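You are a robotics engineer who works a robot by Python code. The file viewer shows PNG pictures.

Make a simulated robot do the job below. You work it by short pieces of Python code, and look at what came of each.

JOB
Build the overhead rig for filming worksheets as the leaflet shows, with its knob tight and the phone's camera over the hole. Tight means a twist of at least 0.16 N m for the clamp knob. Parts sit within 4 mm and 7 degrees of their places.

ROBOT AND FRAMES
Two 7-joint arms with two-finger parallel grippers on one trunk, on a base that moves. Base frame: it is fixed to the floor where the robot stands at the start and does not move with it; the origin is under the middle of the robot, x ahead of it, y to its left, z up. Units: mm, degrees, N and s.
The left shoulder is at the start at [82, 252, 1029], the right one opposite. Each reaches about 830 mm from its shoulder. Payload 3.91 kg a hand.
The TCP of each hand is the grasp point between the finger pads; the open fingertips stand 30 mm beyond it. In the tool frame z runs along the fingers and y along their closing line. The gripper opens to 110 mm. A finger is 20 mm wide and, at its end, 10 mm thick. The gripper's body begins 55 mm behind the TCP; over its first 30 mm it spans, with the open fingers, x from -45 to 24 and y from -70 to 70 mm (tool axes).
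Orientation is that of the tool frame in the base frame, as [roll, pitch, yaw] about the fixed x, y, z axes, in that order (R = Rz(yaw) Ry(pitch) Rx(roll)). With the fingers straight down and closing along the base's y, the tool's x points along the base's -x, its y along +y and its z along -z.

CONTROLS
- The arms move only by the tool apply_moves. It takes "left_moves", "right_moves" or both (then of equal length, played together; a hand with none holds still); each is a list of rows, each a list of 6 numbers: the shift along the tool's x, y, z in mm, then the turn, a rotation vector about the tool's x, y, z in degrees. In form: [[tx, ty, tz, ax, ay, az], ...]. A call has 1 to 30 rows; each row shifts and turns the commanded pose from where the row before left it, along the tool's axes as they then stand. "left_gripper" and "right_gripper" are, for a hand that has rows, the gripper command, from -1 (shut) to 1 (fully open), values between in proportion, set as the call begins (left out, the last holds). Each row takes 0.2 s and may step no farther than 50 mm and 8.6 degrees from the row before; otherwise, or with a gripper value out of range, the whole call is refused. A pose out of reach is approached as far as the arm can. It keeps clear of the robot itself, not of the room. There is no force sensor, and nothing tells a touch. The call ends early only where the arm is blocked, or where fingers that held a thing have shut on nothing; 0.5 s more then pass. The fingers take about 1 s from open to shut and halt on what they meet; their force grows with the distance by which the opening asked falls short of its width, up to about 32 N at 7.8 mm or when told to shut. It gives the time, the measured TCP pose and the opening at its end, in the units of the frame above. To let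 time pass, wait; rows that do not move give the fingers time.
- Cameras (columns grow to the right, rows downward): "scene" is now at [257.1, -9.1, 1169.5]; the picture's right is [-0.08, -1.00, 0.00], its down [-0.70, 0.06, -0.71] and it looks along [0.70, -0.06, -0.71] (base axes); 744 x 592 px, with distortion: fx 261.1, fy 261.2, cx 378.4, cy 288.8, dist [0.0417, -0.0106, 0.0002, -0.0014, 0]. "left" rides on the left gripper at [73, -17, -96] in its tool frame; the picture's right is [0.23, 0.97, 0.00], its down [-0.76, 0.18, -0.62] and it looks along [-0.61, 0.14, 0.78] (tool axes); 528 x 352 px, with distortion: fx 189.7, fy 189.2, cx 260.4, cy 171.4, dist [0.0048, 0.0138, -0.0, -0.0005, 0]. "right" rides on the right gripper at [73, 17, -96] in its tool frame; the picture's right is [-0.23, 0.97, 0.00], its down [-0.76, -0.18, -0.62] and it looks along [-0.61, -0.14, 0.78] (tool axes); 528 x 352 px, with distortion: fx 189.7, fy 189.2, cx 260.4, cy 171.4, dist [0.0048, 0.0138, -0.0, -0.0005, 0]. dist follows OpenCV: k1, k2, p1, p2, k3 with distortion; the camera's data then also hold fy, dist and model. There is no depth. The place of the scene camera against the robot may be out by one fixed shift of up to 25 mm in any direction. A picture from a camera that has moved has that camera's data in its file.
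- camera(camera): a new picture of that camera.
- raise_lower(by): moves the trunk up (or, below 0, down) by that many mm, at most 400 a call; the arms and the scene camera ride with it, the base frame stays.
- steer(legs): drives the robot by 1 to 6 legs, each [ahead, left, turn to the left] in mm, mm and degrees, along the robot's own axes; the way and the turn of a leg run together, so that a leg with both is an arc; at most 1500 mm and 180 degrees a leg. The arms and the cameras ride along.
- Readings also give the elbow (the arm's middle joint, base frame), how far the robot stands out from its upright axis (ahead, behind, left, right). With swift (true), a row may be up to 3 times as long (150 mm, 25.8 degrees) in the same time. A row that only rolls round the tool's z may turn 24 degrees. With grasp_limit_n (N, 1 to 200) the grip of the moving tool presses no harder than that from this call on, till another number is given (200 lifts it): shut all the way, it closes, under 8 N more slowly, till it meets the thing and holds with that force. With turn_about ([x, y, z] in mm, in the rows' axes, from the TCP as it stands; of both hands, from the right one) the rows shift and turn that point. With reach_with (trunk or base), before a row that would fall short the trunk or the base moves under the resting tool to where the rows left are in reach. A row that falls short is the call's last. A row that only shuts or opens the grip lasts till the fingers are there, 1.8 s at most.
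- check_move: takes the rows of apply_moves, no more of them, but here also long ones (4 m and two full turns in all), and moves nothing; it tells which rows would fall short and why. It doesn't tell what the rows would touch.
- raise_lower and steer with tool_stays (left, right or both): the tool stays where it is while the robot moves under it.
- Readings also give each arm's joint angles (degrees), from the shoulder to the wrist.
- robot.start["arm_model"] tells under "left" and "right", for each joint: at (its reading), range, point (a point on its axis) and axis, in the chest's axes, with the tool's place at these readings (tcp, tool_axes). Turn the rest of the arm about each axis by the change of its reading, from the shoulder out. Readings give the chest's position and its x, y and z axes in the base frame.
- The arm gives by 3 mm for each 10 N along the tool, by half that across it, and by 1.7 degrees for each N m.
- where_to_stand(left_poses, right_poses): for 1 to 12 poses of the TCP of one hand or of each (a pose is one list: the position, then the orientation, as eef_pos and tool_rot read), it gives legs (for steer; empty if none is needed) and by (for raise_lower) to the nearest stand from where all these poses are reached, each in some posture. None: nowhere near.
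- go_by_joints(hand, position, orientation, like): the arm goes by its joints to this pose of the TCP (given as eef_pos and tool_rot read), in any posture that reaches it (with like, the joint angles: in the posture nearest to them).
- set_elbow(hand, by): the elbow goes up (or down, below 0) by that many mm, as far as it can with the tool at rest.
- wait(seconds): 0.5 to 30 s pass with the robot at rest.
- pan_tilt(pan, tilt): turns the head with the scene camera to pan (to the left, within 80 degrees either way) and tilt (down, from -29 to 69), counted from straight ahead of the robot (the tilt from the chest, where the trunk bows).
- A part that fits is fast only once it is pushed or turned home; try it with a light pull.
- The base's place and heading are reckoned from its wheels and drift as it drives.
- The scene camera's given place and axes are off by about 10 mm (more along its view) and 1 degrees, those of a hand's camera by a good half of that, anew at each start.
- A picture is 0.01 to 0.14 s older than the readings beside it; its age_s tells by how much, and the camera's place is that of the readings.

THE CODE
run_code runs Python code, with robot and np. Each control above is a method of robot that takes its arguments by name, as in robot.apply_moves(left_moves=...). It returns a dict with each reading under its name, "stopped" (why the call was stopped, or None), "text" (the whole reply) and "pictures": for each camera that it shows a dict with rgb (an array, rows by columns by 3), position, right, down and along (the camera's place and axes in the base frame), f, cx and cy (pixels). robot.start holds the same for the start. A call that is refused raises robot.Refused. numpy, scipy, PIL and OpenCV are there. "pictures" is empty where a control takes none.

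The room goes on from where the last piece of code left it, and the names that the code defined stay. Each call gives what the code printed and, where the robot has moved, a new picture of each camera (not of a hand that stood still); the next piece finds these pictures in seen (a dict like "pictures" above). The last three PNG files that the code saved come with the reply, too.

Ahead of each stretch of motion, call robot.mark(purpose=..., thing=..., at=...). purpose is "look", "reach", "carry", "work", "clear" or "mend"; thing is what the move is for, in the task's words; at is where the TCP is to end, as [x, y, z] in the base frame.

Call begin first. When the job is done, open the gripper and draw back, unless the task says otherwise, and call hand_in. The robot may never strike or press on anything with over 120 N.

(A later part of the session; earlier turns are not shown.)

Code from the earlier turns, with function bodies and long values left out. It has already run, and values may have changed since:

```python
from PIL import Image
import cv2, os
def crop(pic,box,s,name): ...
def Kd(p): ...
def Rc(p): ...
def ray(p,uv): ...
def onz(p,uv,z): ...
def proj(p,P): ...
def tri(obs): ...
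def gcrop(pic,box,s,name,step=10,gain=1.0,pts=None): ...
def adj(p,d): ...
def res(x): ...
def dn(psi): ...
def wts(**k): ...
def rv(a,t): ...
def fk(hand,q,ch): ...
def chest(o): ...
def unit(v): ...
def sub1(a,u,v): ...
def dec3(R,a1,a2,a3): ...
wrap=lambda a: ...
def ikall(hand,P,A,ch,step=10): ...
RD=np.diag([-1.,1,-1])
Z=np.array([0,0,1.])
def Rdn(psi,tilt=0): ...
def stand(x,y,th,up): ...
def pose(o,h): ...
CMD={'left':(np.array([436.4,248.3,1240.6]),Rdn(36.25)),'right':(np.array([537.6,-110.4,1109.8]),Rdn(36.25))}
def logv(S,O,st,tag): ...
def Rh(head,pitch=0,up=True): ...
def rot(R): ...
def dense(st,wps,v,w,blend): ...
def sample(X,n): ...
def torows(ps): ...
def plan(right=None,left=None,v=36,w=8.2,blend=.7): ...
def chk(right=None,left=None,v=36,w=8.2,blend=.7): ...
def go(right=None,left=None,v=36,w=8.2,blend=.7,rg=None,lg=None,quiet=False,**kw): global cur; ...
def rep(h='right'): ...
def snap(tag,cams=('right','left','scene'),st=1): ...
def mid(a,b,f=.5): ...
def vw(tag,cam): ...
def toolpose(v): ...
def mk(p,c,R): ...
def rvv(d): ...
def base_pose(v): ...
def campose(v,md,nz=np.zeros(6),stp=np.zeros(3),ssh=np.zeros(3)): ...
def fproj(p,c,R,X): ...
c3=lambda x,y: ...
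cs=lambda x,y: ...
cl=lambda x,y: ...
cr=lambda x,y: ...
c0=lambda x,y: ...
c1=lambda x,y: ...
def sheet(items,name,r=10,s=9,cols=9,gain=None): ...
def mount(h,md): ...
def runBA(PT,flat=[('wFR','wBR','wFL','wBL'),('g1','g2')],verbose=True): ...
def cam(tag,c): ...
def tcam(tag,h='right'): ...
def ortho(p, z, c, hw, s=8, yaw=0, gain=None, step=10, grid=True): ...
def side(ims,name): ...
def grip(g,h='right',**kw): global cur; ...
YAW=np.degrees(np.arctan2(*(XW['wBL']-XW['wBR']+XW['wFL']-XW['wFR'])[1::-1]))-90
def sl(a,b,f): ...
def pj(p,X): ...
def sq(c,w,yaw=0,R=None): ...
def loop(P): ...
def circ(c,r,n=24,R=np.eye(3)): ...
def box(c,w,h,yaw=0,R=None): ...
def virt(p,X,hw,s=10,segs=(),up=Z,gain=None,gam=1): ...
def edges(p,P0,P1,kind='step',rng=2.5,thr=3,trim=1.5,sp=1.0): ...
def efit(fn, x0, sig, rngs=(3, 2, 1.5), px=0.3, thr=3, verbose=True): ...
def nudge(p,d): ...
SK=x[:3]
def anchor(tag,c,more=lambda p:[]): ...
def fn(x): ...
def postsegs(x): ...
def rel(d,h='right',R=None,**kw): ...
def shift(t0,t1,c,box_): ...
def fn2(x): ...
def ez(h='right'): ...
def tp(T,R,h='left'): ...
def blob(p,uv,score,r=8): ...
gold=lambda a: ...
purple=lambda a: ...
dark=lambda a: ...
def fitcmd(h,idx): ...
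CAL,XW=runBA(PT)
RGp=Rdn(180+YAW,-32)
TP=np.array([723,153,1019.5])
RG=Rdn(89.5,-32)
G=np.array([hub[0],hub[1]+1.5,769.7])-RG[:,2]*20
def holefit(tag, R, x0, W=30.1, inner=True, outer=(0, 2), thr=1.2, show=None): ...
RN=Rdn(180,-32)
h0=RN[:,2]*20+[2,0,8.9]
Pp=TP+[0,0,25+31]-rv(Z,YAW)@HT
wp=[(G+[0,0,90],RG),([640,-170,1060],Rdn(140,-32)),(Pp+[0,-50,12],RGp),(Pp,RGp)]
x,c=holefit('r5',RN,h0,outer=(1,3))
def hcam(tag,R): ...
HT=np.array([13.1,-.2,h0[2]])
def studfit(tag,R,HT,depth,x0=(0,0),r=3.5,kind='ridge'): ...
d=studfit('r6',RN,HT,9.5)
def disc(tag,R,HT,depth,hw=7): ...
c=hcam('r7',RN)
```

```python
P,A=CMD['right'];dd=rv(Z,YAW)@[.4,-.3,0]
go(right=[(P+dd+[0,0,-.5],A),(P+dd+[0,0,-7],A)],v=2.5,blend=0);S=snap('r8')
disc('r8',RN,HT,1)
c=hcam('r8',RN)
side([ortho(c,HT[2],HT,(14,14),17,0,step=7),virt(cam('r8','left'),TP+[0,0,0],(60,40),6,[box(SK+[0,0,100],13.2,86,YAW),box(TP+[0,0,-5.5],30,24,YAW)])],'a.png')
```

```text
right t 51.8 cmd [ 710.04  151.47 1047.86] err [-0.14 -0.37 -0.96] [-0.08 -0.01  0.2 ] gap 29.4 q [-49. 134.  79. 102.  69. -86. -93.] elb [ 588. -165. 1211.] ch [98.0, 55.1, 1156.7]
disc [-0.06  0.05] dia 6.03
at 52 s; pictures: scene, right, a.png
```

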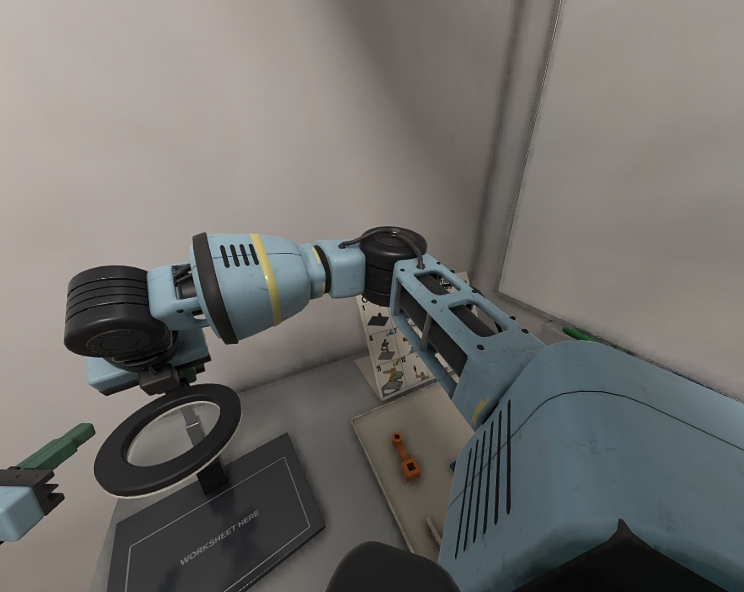

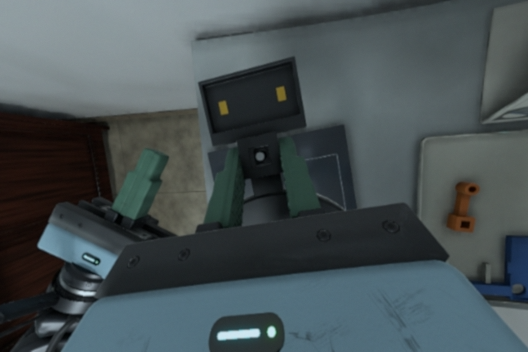

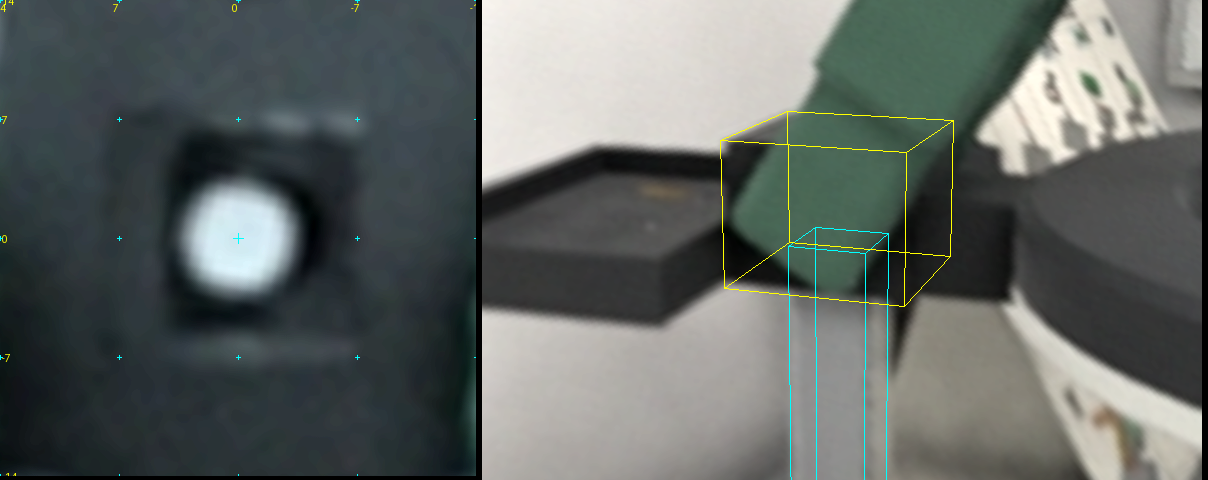

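```python
robot.mark(purpose='work',thing='ring light',at=[710,151.5,966])
ok=rel([0,0,-38],v=12);print(ez())
if ok and ez()[2]<2.5: ok=rel([0,0,-38],v=12);print(ez())
if ok and ez()[2]<2.5: ok=rel([0,0,-8],v=3);print(ez())
S=snap('r9');print(shift('r8','r9','right',(210,80,295,122)))
side([virt(cam('r9',k),SK+[0,0,130],(70,80),5,[box(SK+[0,0,100],13.2,86,YAW),box(SK+[0,0,100],30,24,YAW)]) for k in('left','scene')],'a.png')
```

```text
right t 53.2 cmd [ 710.04  151.47 1009.86] err [-0.64 -0.07 -1.66] [-0.08 -0.01  0.2 ] gap 29.4 q [-50. 134.  74. 103.  66. -82. -90.] elb [ 589. -166. 1203.] ch [98.0, 55.1, 1156.8]
[-0.39 -0.11 -1.42]
right t 54.6 cmd [710.04 151.47 971.86] err [ 0.16 -1.27 -0.96] [-0.08 -0.01  0.2 ] gap 29.4 q [-50. 135.  69. 103.  64. -77. -87.] elb [ 593. -161. 1199.] ch [99.1, 54.4, 1155.6]
[ 0.35 -1.32 -0.74]
right t 55.5 cmd [710.04 151.47 963.86] err [-1.04  0.73  3.14] [ 0.12 -0.29  0.01] gap 29.4 q [-51. 135.  69. 103.  63. -76. -86.] elb [ 592. -161. 1197.] ch [98.7, 55.6, 1156.0]
[-0.75  0.66  2.87]
(array([-0.01, -0.01]), 0.995)
at 55 s; pictures: scene, right, a.png
```

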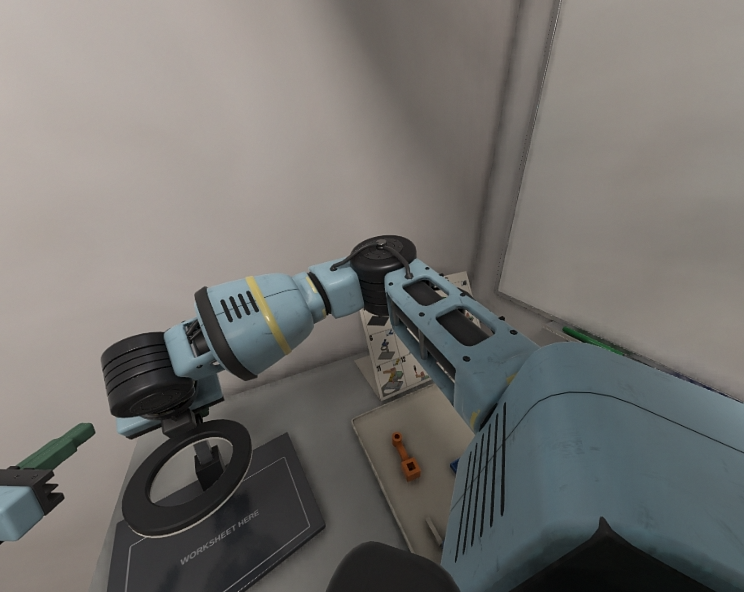

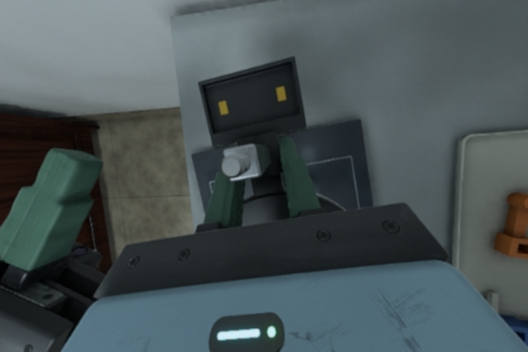

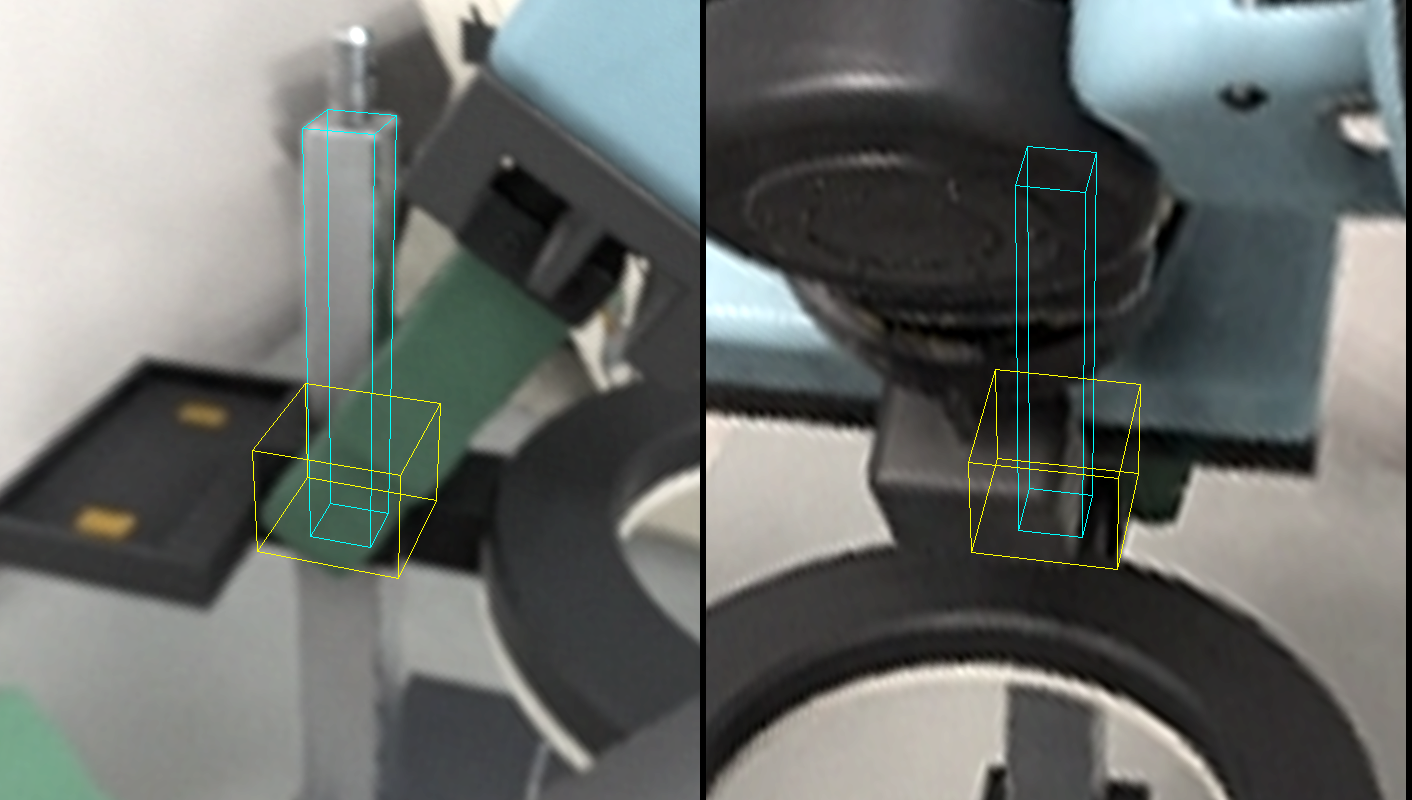

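```python
side([ortho(cam(*t),775,(615,-572),(70,70),3.6,0,gain=1.8,step=20) for t in[('r0','right'),('r1','right'),('s1','scene')]],'a.png')
side([ortho(cam(*t),775,(425,-600),(50,50),5,0,gain=2,step=10) for t in[('r0','right'),('s1','right'),('s1','scene')]],'b.png')
c=hcam('r9',RN)
side([ortho(c,HT[2]-12,HT+[35,0,0],(45,45),10,0,gain=3)],'c.png')
```

```text
at 55 s; pictures: a.png, b.png, c.png
```

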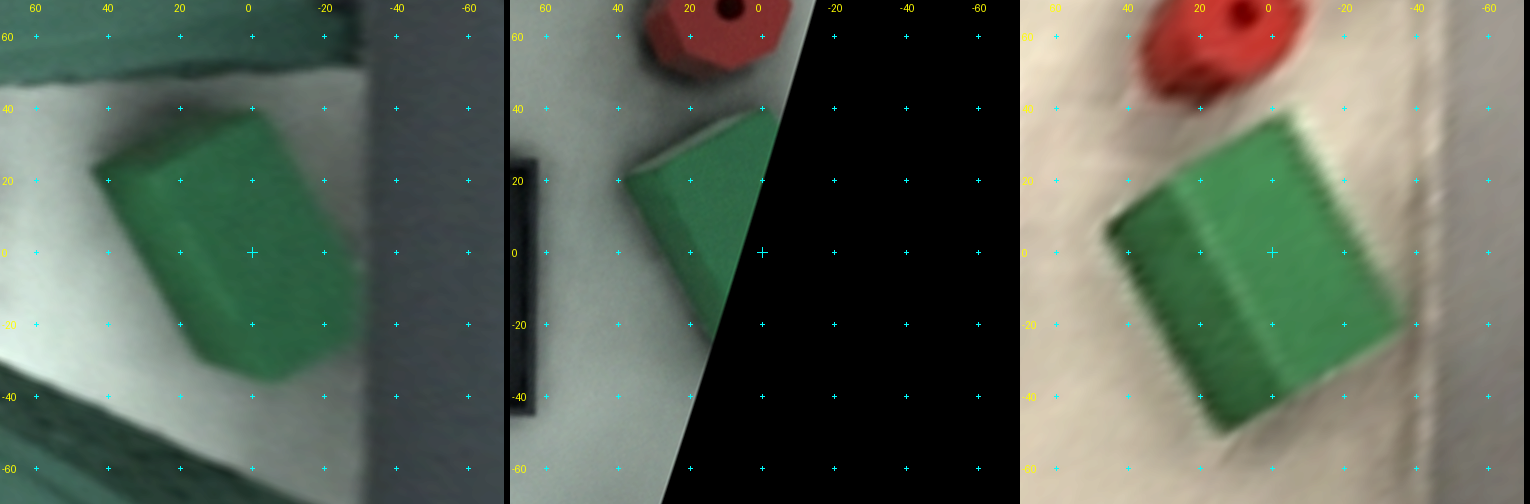

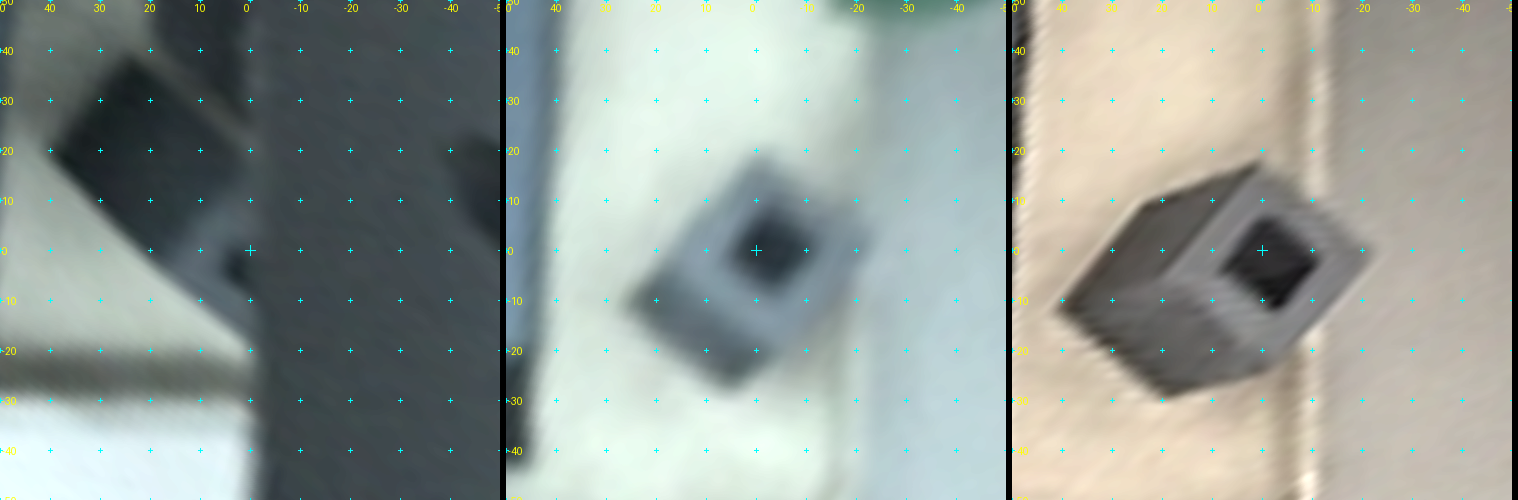

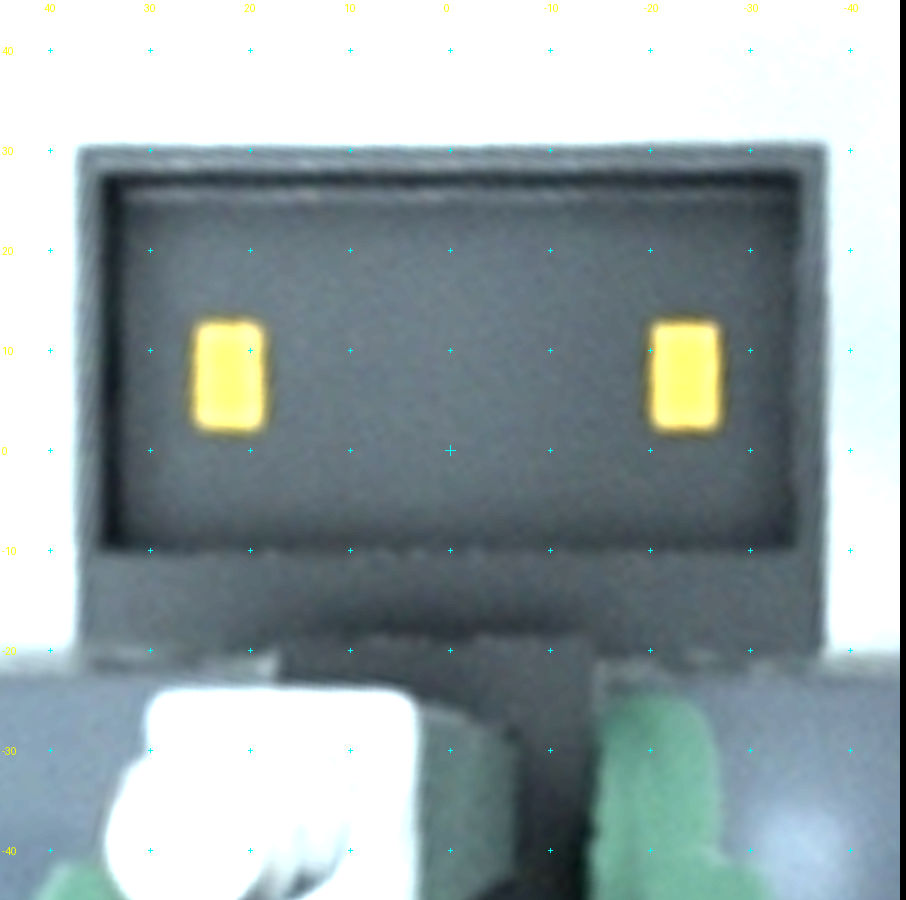

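```python
robot.mark(purpose='clear',thing='ring light',at=[665,146,1035])
rel([0,0,3.5],v=4,rg=50);S=snap('r10')
P,A=CMD['right']
wp=[(P+rv(Z,YAW)@[-45,0,65],A),([640,-50,1040],Rdn(170,-25)),([605,-480,940],Rdn(125,-3)),([615,-576,850],Rdn(120))]
chk(right=wp+[([615,-576,793],Rdn(120))])
robot.mark(purpose='reach',thing='battery',at=[615,-576,850])
go(right=wp,rg=82);S=snap('b0')
side([ortho(cam('b0','right'),775,(615,-576),(55,45),8,30,gain=1.8)],'a.png')
side([virt(cam('b0',k),SK+[-30,0,110],(120,90),3,[box(SK+[0,0,100],13.2,86,YAW),box(SK+[0,0,100],30,24,YAW)]) for k in('left','scene')],'b.png')
```

```text
right t 56.1 cmd [710.04 151.47 967.36] err [ 0.16 -1.27 -0.96] [-0.24 -0.13  0.1 ] gap 50.5 q [-51. 136.  68. 103.  64. -76. -86.] elb [ 592. -158. 1197.] ch [98.2, 55.6, 1156.5]
27 every row is in reach
right t 61.7 cmd [ 615. -576.  850.] err [-1.8 -1.6  1.1] [-0.27  0.07  0.2 ] gap 82.5 q [ -35.   57.   69.   65.   74.  -88. -139.] elb [ 332. -452. 1060.] ch [98.9, 54.4, 1156.7]
at 62 s; pictures: scene, right, a.png, b.png
```

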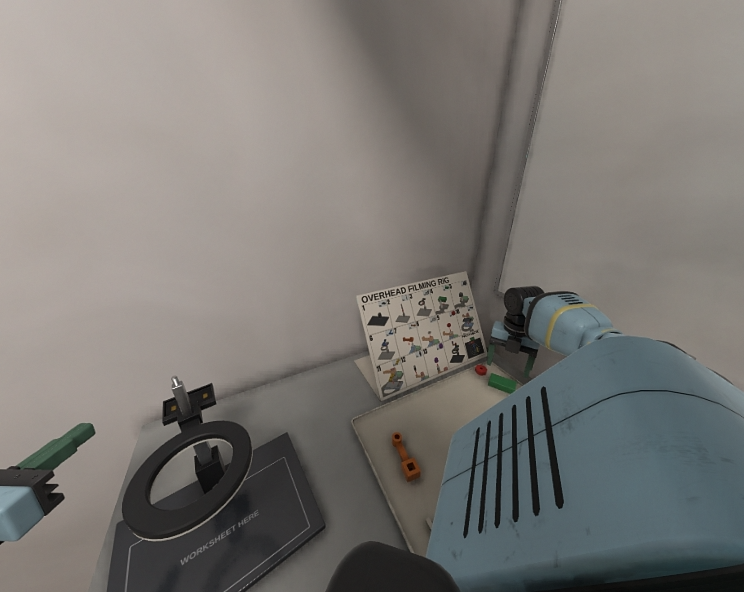

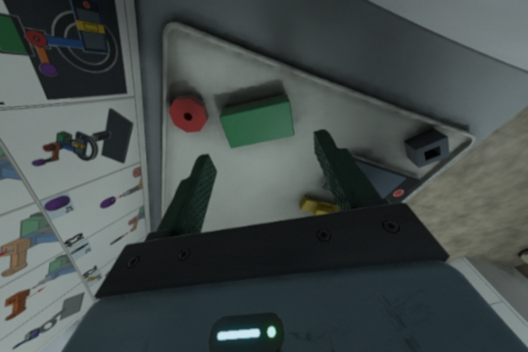

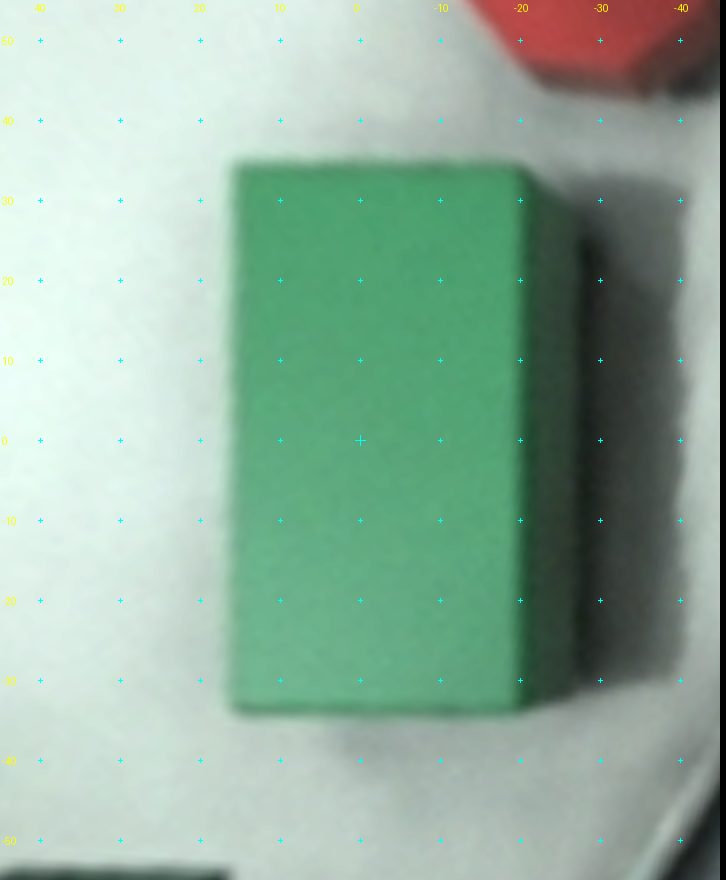

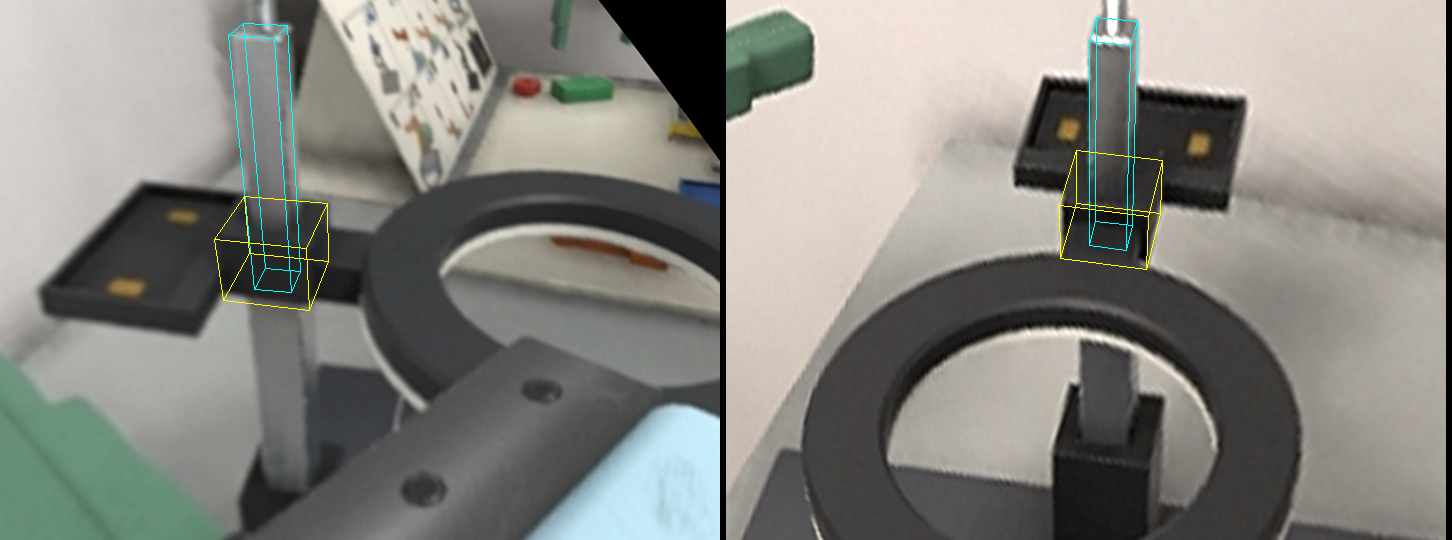

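```python
c=cam('b0','right')
def fnb(x):
    B=box([x[0],x[1],x[6]],(x[2],x[3]),x[4]-x[6],x[5]);return [(c,*B[i],'step') for i in(2,4,5,6,7,10,11)]+[(cam('r0','right'),*B[i],'step') for i in(0,5,6)]
xb=efit(fnb,[616,-578,68.5,36,775,30,754],[2,2,2,2,3,2,.7])
LP=tri([(cam('s1','scene'),(435+96/8-.5,172+93/8-.5)),(cam('b0','left'),(419.5,62)),(cam('b0','scene'),(356,295))]);print(LP)
L0=XW['lfoam'];ey=unit([-.028,-1,0]);dv=XW['lknob']-L0;ev=unit(dv-ey*(dv@ey));print(ev)
def leaf(p,u0,u1,v0,v1,s):
    U,W=np.meshgrid(np.arange(u0,u1,1/s),np.arange(v1,v0,-1/s));uv=pj(p,L0+U.reshape(-1,1)*ey+W.reshape(-1,1)*ev).reshape(*U.shape,2).astype(np.float32)
    return Image.fromarray(np.clip(cv2.remap(p['rgb'],uv[...,0],uv[...,1],cv2.INTER_CUBIC)*1.7,0,255).astype(np.uint8))
leaf(c,-200,230,-50,160,3.6).save('a.png');leaf(c,50,225,-50,50,8).save('b.png')
```

```text
fit [ 616.07 -577.7    69.37   36.02  775.09   29.59  753.98] sd [0.04 0.06 0.1  0.09 0.13 0.1  0.16] rms 0.34 [(38, -0.3), (40, -0.1), (32, -0.1), (39, 0.1), (31, -0.0), (5, -0.6), (6, 0.0), (37, 0.2), (15, 0.6), (32, 0.4)]
(array([ 890.21, -240.77, 1015.7 ]), [array([0., 0.]), array([ 0.1, -0.7]), array([0.2, 0.5])])
[ 0.51 -0.01  0.86]
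at 62 s; pictures: a.png, b.png
```

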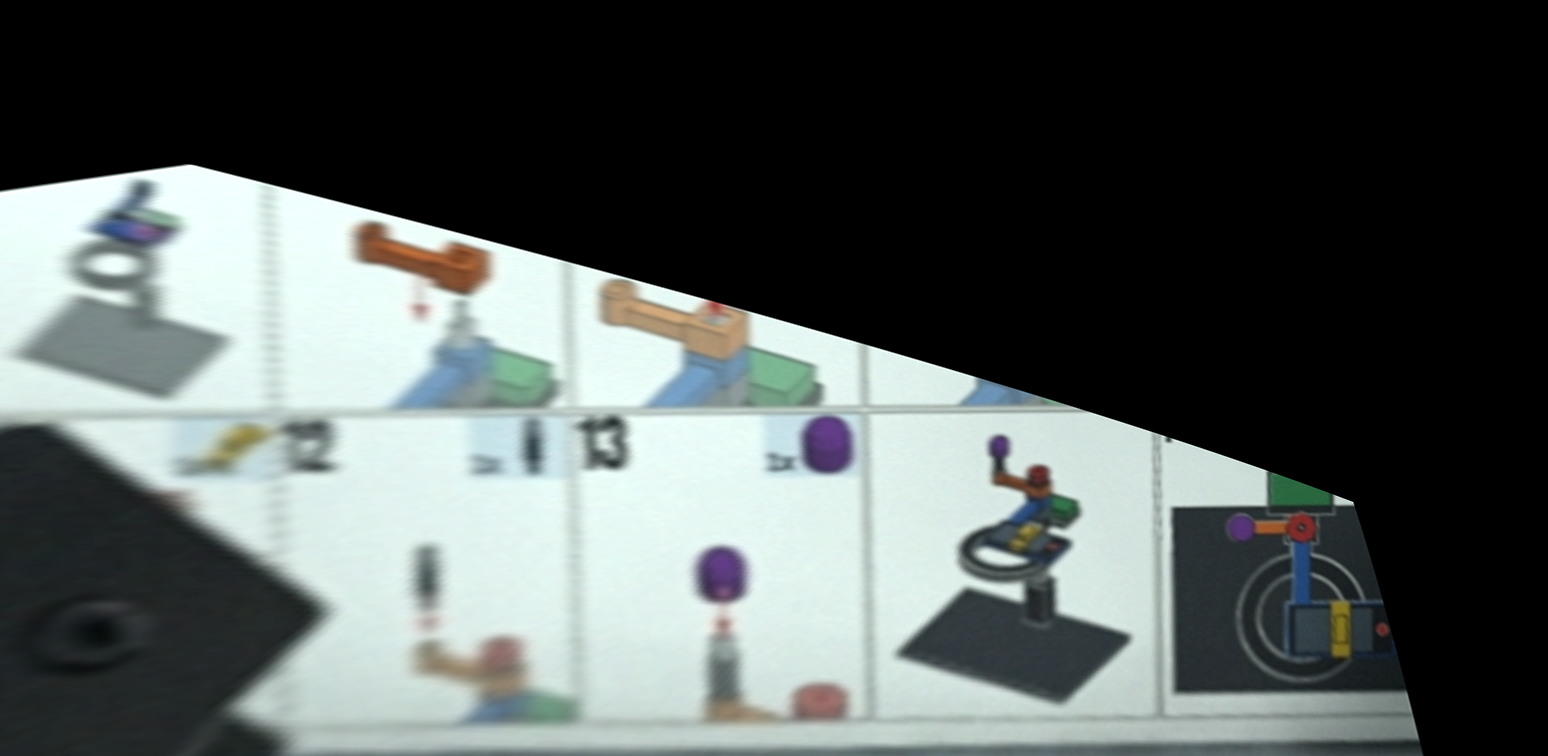

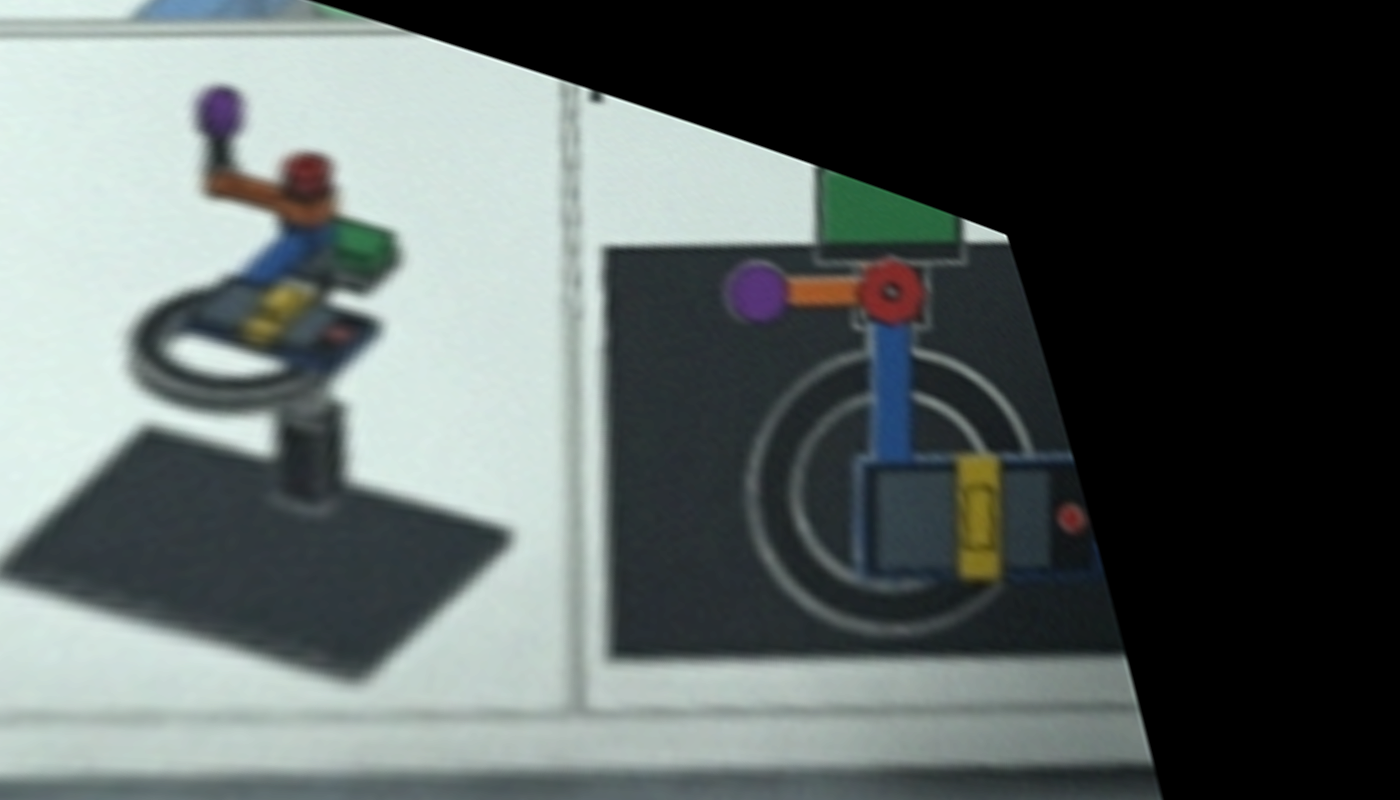

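```python
G=np.array([616.1,-577.7,793.5])-.7*ez();RG=Rdn(119.6)
robot.mark(purpose='reach',thing='battery',at=[float(v) for v in G])
go(right=[(G+[0,0,25],RG),(G,RG)],v=20);S=snap('b1')
side([ortho(cam('b1','right'),775,(616.1,-577.7),(55,45),8,29.6,gain=1.8)],'a.png')
```

```text
right t 62.7 cmd [ 617.31 -576.49  792.74] err [-1.81 -1.81  0.36] [-0.15  0.26  0.2 ] gap 82.5 q [ -28.   58.   58.   58.   74.  -80. -140.] elb [ 346. -445. 1041.] ch [98.9, 54.5, 1156.7]
at 63 s; pictures: scene, right, a.png
```

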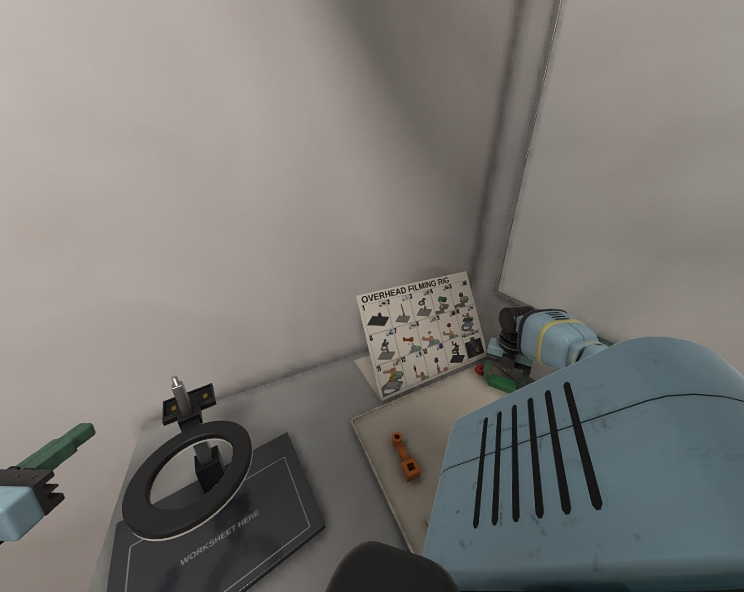

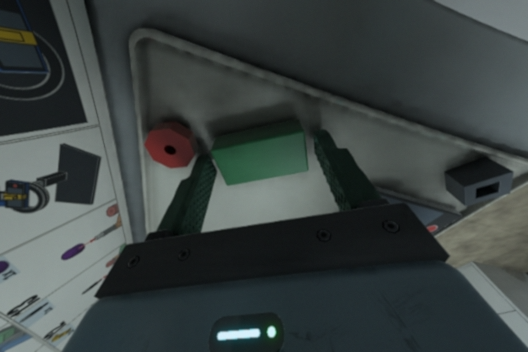

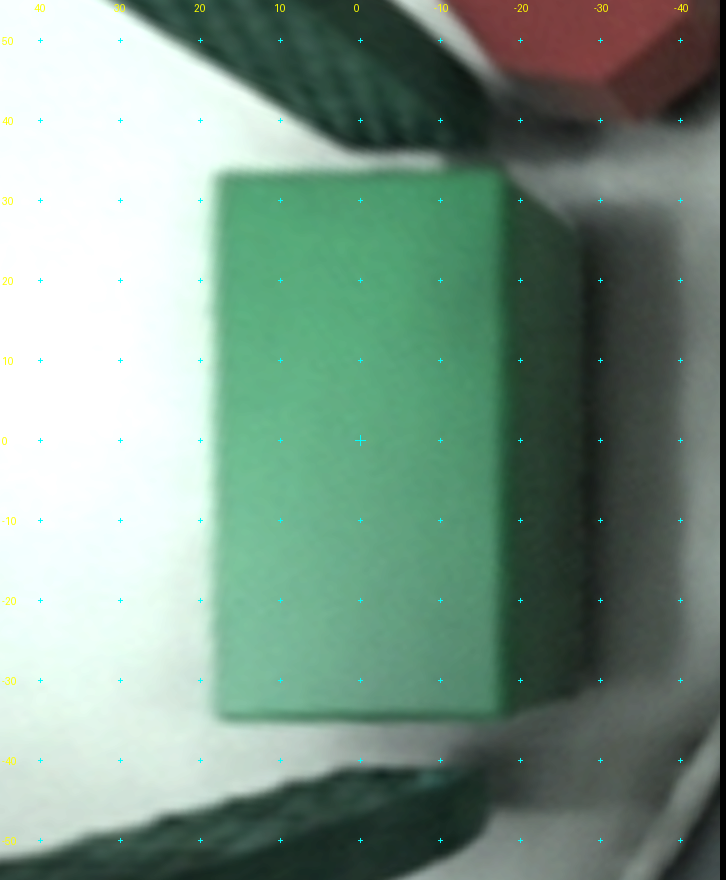

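```python
grip(0);snap('b2')
Ry=rv(Z,YAW);SH=SK+[0,0,100]
gs=[]
for sy in(1,-1):
    X0=SH+Ry@[44,24*sy,5];X,e=tri([(cam('b0',k),blob(cam('b0',k),pj(cam('b0',k),X0)[0],lambda a:a[...,0]-a[...,2],5)) for k in('left','scene')]);gs.append(X);print(Ry.T@(X-SH),e)
PK=(gs[0]+gs[1])/2
R0=Rdn(0)
def fnb(x):
    B=box([x[0],x[1],x[4]-x[6]],(x[2],x[3]),x[6],x[5]);return [(c,*B[i],'step') for i in(1,4,5,6,7,9,10)]
c=hcam('b2',R0);xb=efit(fnb,[0,0,36,68,-18.3,0,21],[1.5,1,.5,.5,.7,1,.5])
Pp=PK+[0,0,39+7+16]
wp=[(G+[0,0,110],RG),([700,-200,1030],Rdn(55)),(Pp+Ry@[0,-90,40],Rdn(YAW)),(Pp+[0,0,20],Rdn(YAW)),(Pp,Rdn(YAW))]
chk(right=wp+[(Pp-[0,0,30],Rdn(YAW))])
robot.mark(purpose='carry',thing='battery',at=[float(v) for v in Pp])
go(right=wp);S=snap('b3')
side([virt(cam('b3',k),PK+[0,0,15],(50,40),5,[box(PK,(38,70),7,YAW)]) for k in('left','scene','right')],'b.png')
gcrop(S['right'],(170,90,360,220),8,'a.png',10,2)
```

```text
right t 63.7 cmd [ 617.31 -576.49  792.74] err [-1.91 -1.81  0.46] [-0.15  0.26  0.2 ] gap 69.0 q [ -28.   58.   58.   58.   74.  -80. -140.] elb [ 344. -444. 1039.] ch [98.8, 54.5, 1156.7]
[44.45 23.67  8.48] [array([ 0. , -0.6]), array([0. , 0.4])]
[ 44.11 -24.11   8.61] [array([ 0. , -0.5]), array([0. , 0.4])]
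fit [  0.97  -0.22  35.67  67.88 -18.28  -0.11  22.35] sd [0.37 0.09 0.17 0.31 0.53 0.09 0.21] rms 0.45 [(23, -0.1), (34, 0.1), (40, 0.1), (35, 0.1), (40, -0.0), (9, 0.1), (10, -1.4)]
28 every row is in reach
right t 69.7 cmd [ 767.42  157.84 1004.04] err [-0.92 -1.54 -2.04] [-0.32  0.16  0.26] gap 69.0 q [-51. 147.  72.  59. 105. -86.  54.] elb [ 588.  -94. 1207.] ch [97.6, 55.4, 1158.4]
at 70 s; pictures: scene, right, b.png, a.png
```

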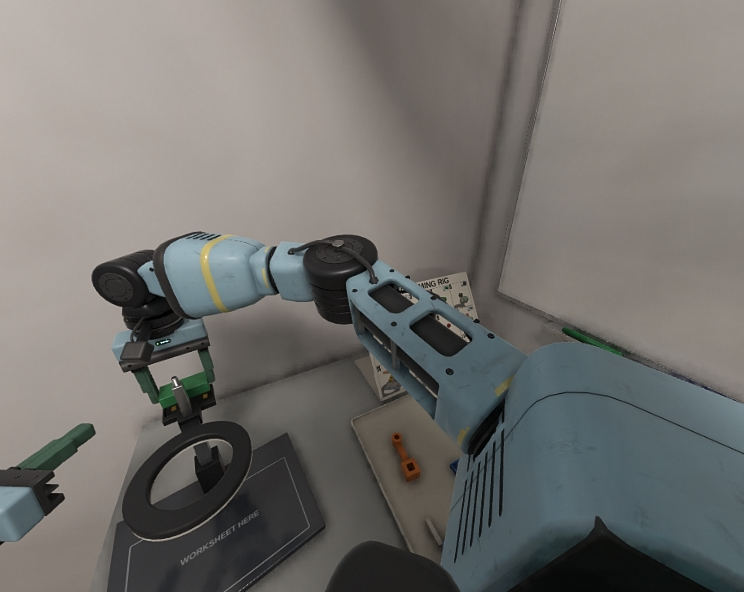

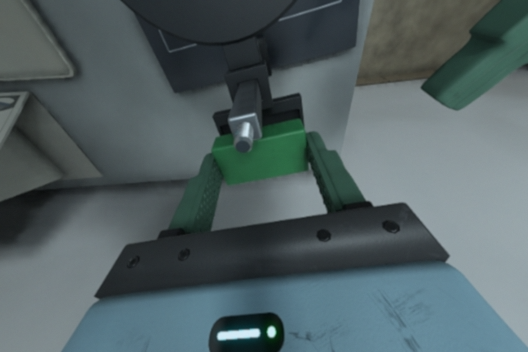

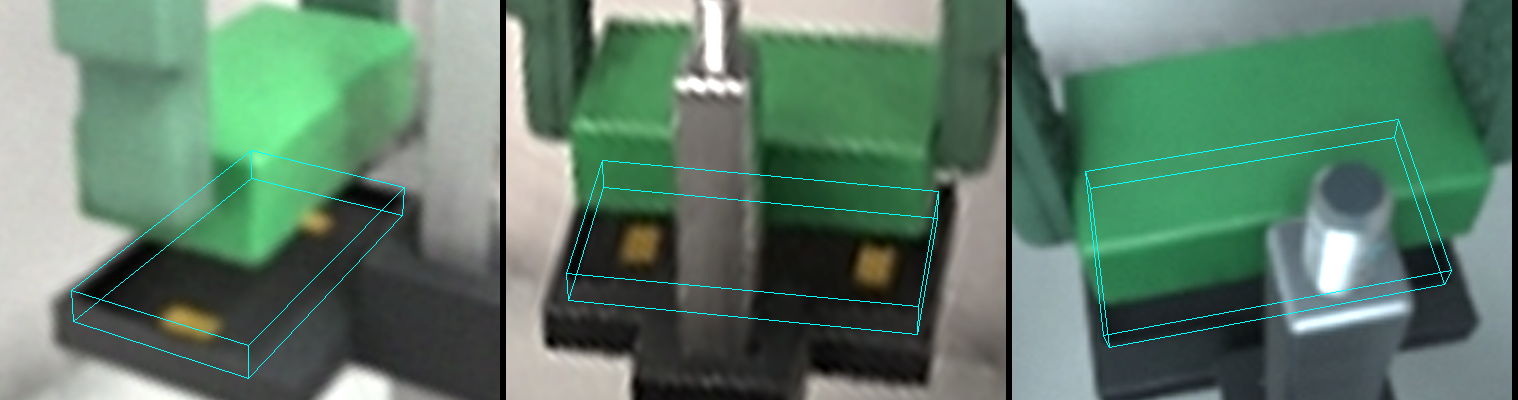

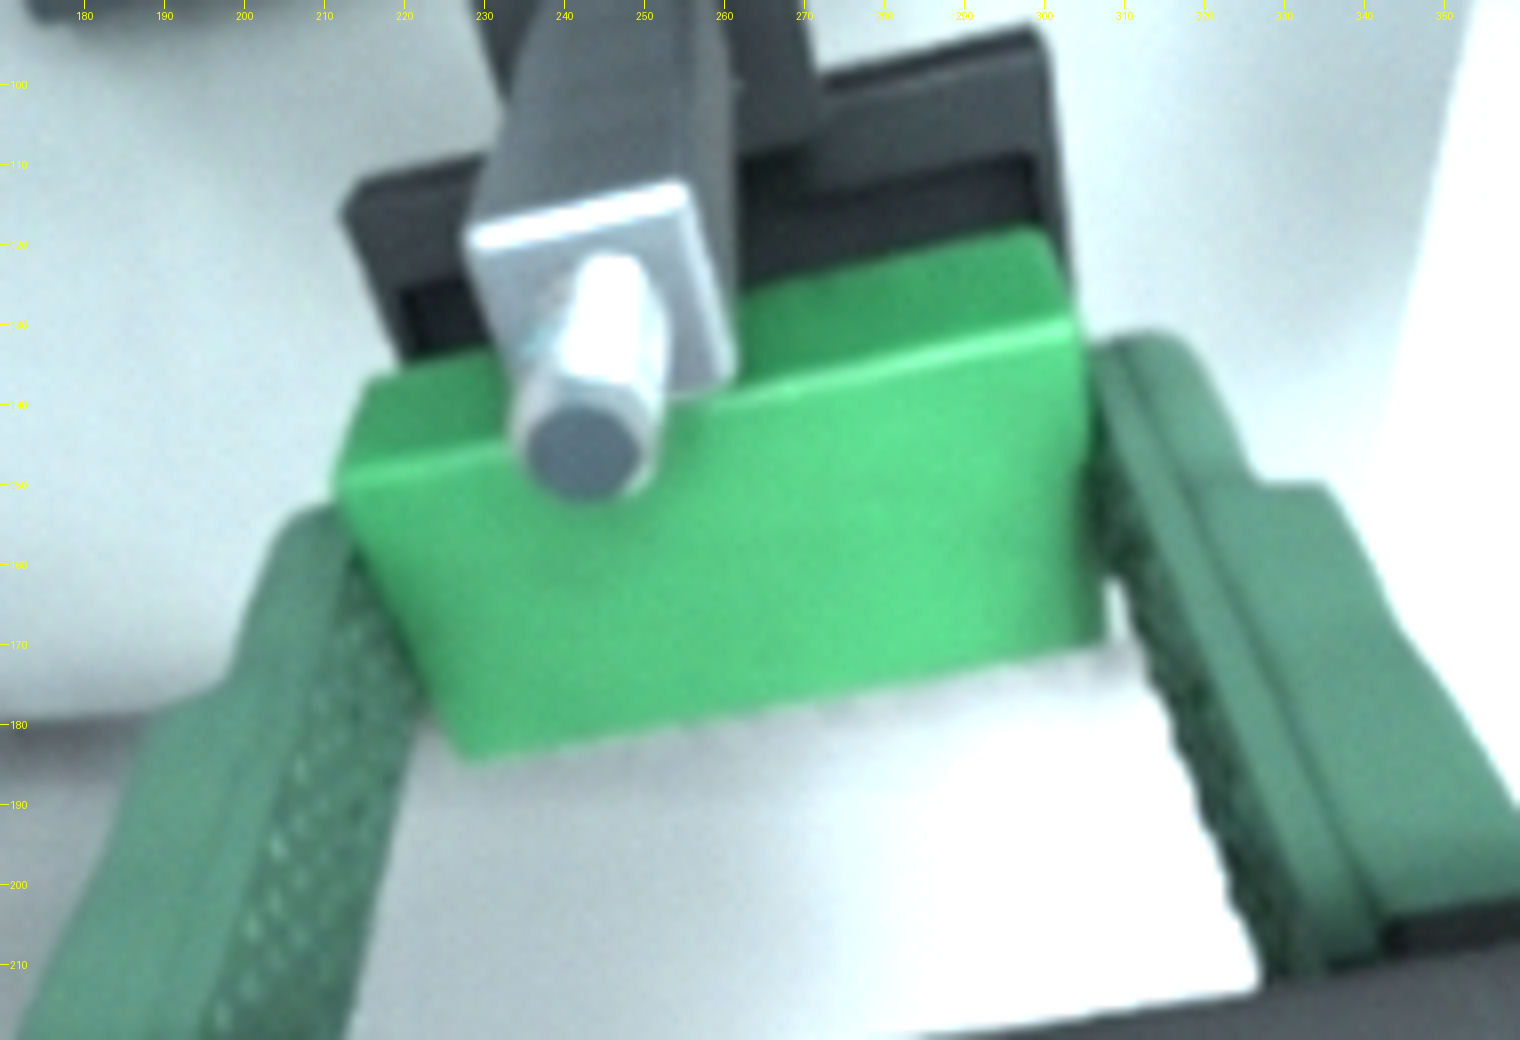

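```python
def part(e,a,b): return (e[0]+a*(e[1]-e[0]),e[0]+b*(e[1]-e[0]))
def batfit(tag,x0,low=False):
    cR,cl_,cs__=cam(tag,'right'),cam(tag,'left'),cam(tag,'scene');T,A=base_pose(vw(tag,'right'));Rb=A@RD.T
    def geo(x):
        R=rv(Z,x[3])@rv([0,1,0],x[4])@rv([1,0,0],x[5]);c_=x[:3]
        I=loop(sq(c_,(38,70),R=R));O=box(c_+R@[-4,0,-12],(51,75),12,R=R)
        B=box(T+Rb@[x[6],x[7],-40.2+x[8]],(35.8,68.2),21.7,R=Rb)
        return I,O,B,nudge(cl_,np.r_[x[9:12],0,0,0]),nudge(cs__,np.r_[x[12:15],0,0,0])
    def fn(x):
        I,O,B,cL,cS=geo(x)
        E=[(cR,*part(I[1],0,.4)),(cR,*part(O[1],0,.3)),(cR,*part(O[1],.8,1)),(cR,*part(O[5],0,.3)),(cR,*part(O[4],.7,1)),(cR,*part(O[6],0,.3)),(cR,*part(B[1],0,.4)),(cR,*part(B[1],.85,1)),(cR,*B[4]),(cR,*B[6]),(cR,*B[7])]
        E+=[(cL,*O[0]),(cL,*O[8]),(cL,*part(O[7],.8,1)),(cL,*part(B[0],.3,1)),(cL,*B[1]),(cL,*B[6]),(cL,*B[10])]
        E+=[(cS,*part(O[1],0,.2)),(cS,*part(O[1],.75,1)),(cS,*O[9]),(cS,*part(O[6],0,.6)),(cS,*part(O[4],.4,1)),(cS,*part(B[1],0,.25)),(cS,*part(B[1],.6,1)),(cS,*part(B[7],0,.5))]
        return [e+('step',) for e in E]
    x=efit(fn,x0,[3,3,3,2,3,2,.6,.3,.6]+[1.2]*6,thr=2)
    I,O,B,cL,cS=geo(x);bc=np.mean([b[0] for b in B[:4]],0);d=x[:3]-bc;print('pocket-batt',Ry.T@d,'yaw',x[3]-np.degrees(np.arctan2(Rb[1,0],Rb[0,0])))
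    side([virt(k,PK+[0,0,15],(50,40),5,[I+O,B]) for k in(cL,cS,cR)],'b.png');return x,d
xp,d=batfit('b3',[*(PK+[-.5,0,6]),YAW,-3,0,.6,0,0]+[0]*6)
```

```text
fit [766.75 158.29 948.21   6.77  -3.08  -1.43   0.76   0.19   0.24   0.21   0.92  -0.76   0.27   1.    -3.29] sd [0.08 0.07 0.21 0.16 0.33 0.42 0.08 0.04 0.11 0.26 0.42 0.25 1.04 0.39 0.82] rms 0.5 [(31, -0.8), (24, 1.0), (14, -0.0), (18, -0.1), (16, -0.1), (15, -0.4), (33, 0.0), (10, 0.1), (30, -0.1), (36, 0.2), (40, -0.0), (36, -0.0), (5, 0.9), (7, 0.7), (17, 0.2), (23, 0.2), (24, 0.1), (15, -0.1), (9, 0.6), (10, -0.3), (3, 0.7), (9, -0.9), (10, -0.2), (10, 0.2), (15, 0.3), (21, 0.3)]
pocket-batt [  0.18   1.69 -14.24] yaw 0.11715372498300614
at 70 s; pictures: b.png
```

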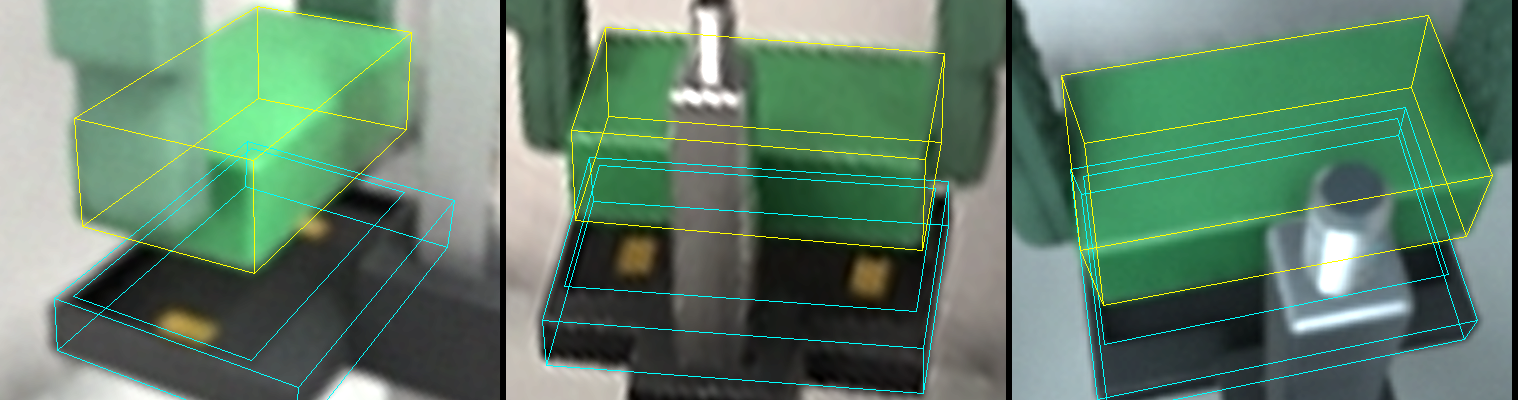

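```python
rel(Ry@[0.2,1.65,-11.3],v=5);S=snap('b4')
xp,d=batfit('b4',[*xp[:9]]+[0]*6)
```

```text
right t 70.7 cmd [767.44 159.5  992.74] err [-0.24 -0.9  -0.54] [-0.32  0.16  0.26] gap 69.0 q [-54. 147.  75.  59. 102. -87.  54.] elb [ 588.  -95. 1192.] ch [98.7, 54.7, 1155.3]
fit [766.79 157.86 949.06   6.75  -3.99  -1.59   0.79   0.18   0.15   0.3    0.9    0.27   0.52   0.23  -2.7 ] sd [0.12 0.07 0.21 0.19 0.49 0.37 0.07 0.04 0.11 0.27 0.45 0.29 1.08 0.4  0.87] rms 0.49 [(32, -0.7), (24, 1.1), (15, 0.0), 0, (17, -0.1), (16, -0.3), (33, -0.0), (7, 0.3), (30, -0.0), (36, 0.2), (39, -0.0), (36, -0.1), (5, 0.8), (3, 1.0), (17, 0.2), (33, 0.1), (23, 0.1), (13, -0.4), (9, 0.6), (11, -0.3), (3, 0.5), (9, -0.9), (11, -0.1), (11, 0.2), (16, 0.2), (21, 0.3)]
pocket-batt [-0.87 -0.96 -2.8 ] yaw 0.0605754096101041
at 71 s; pictures: scene, right, b.png
```

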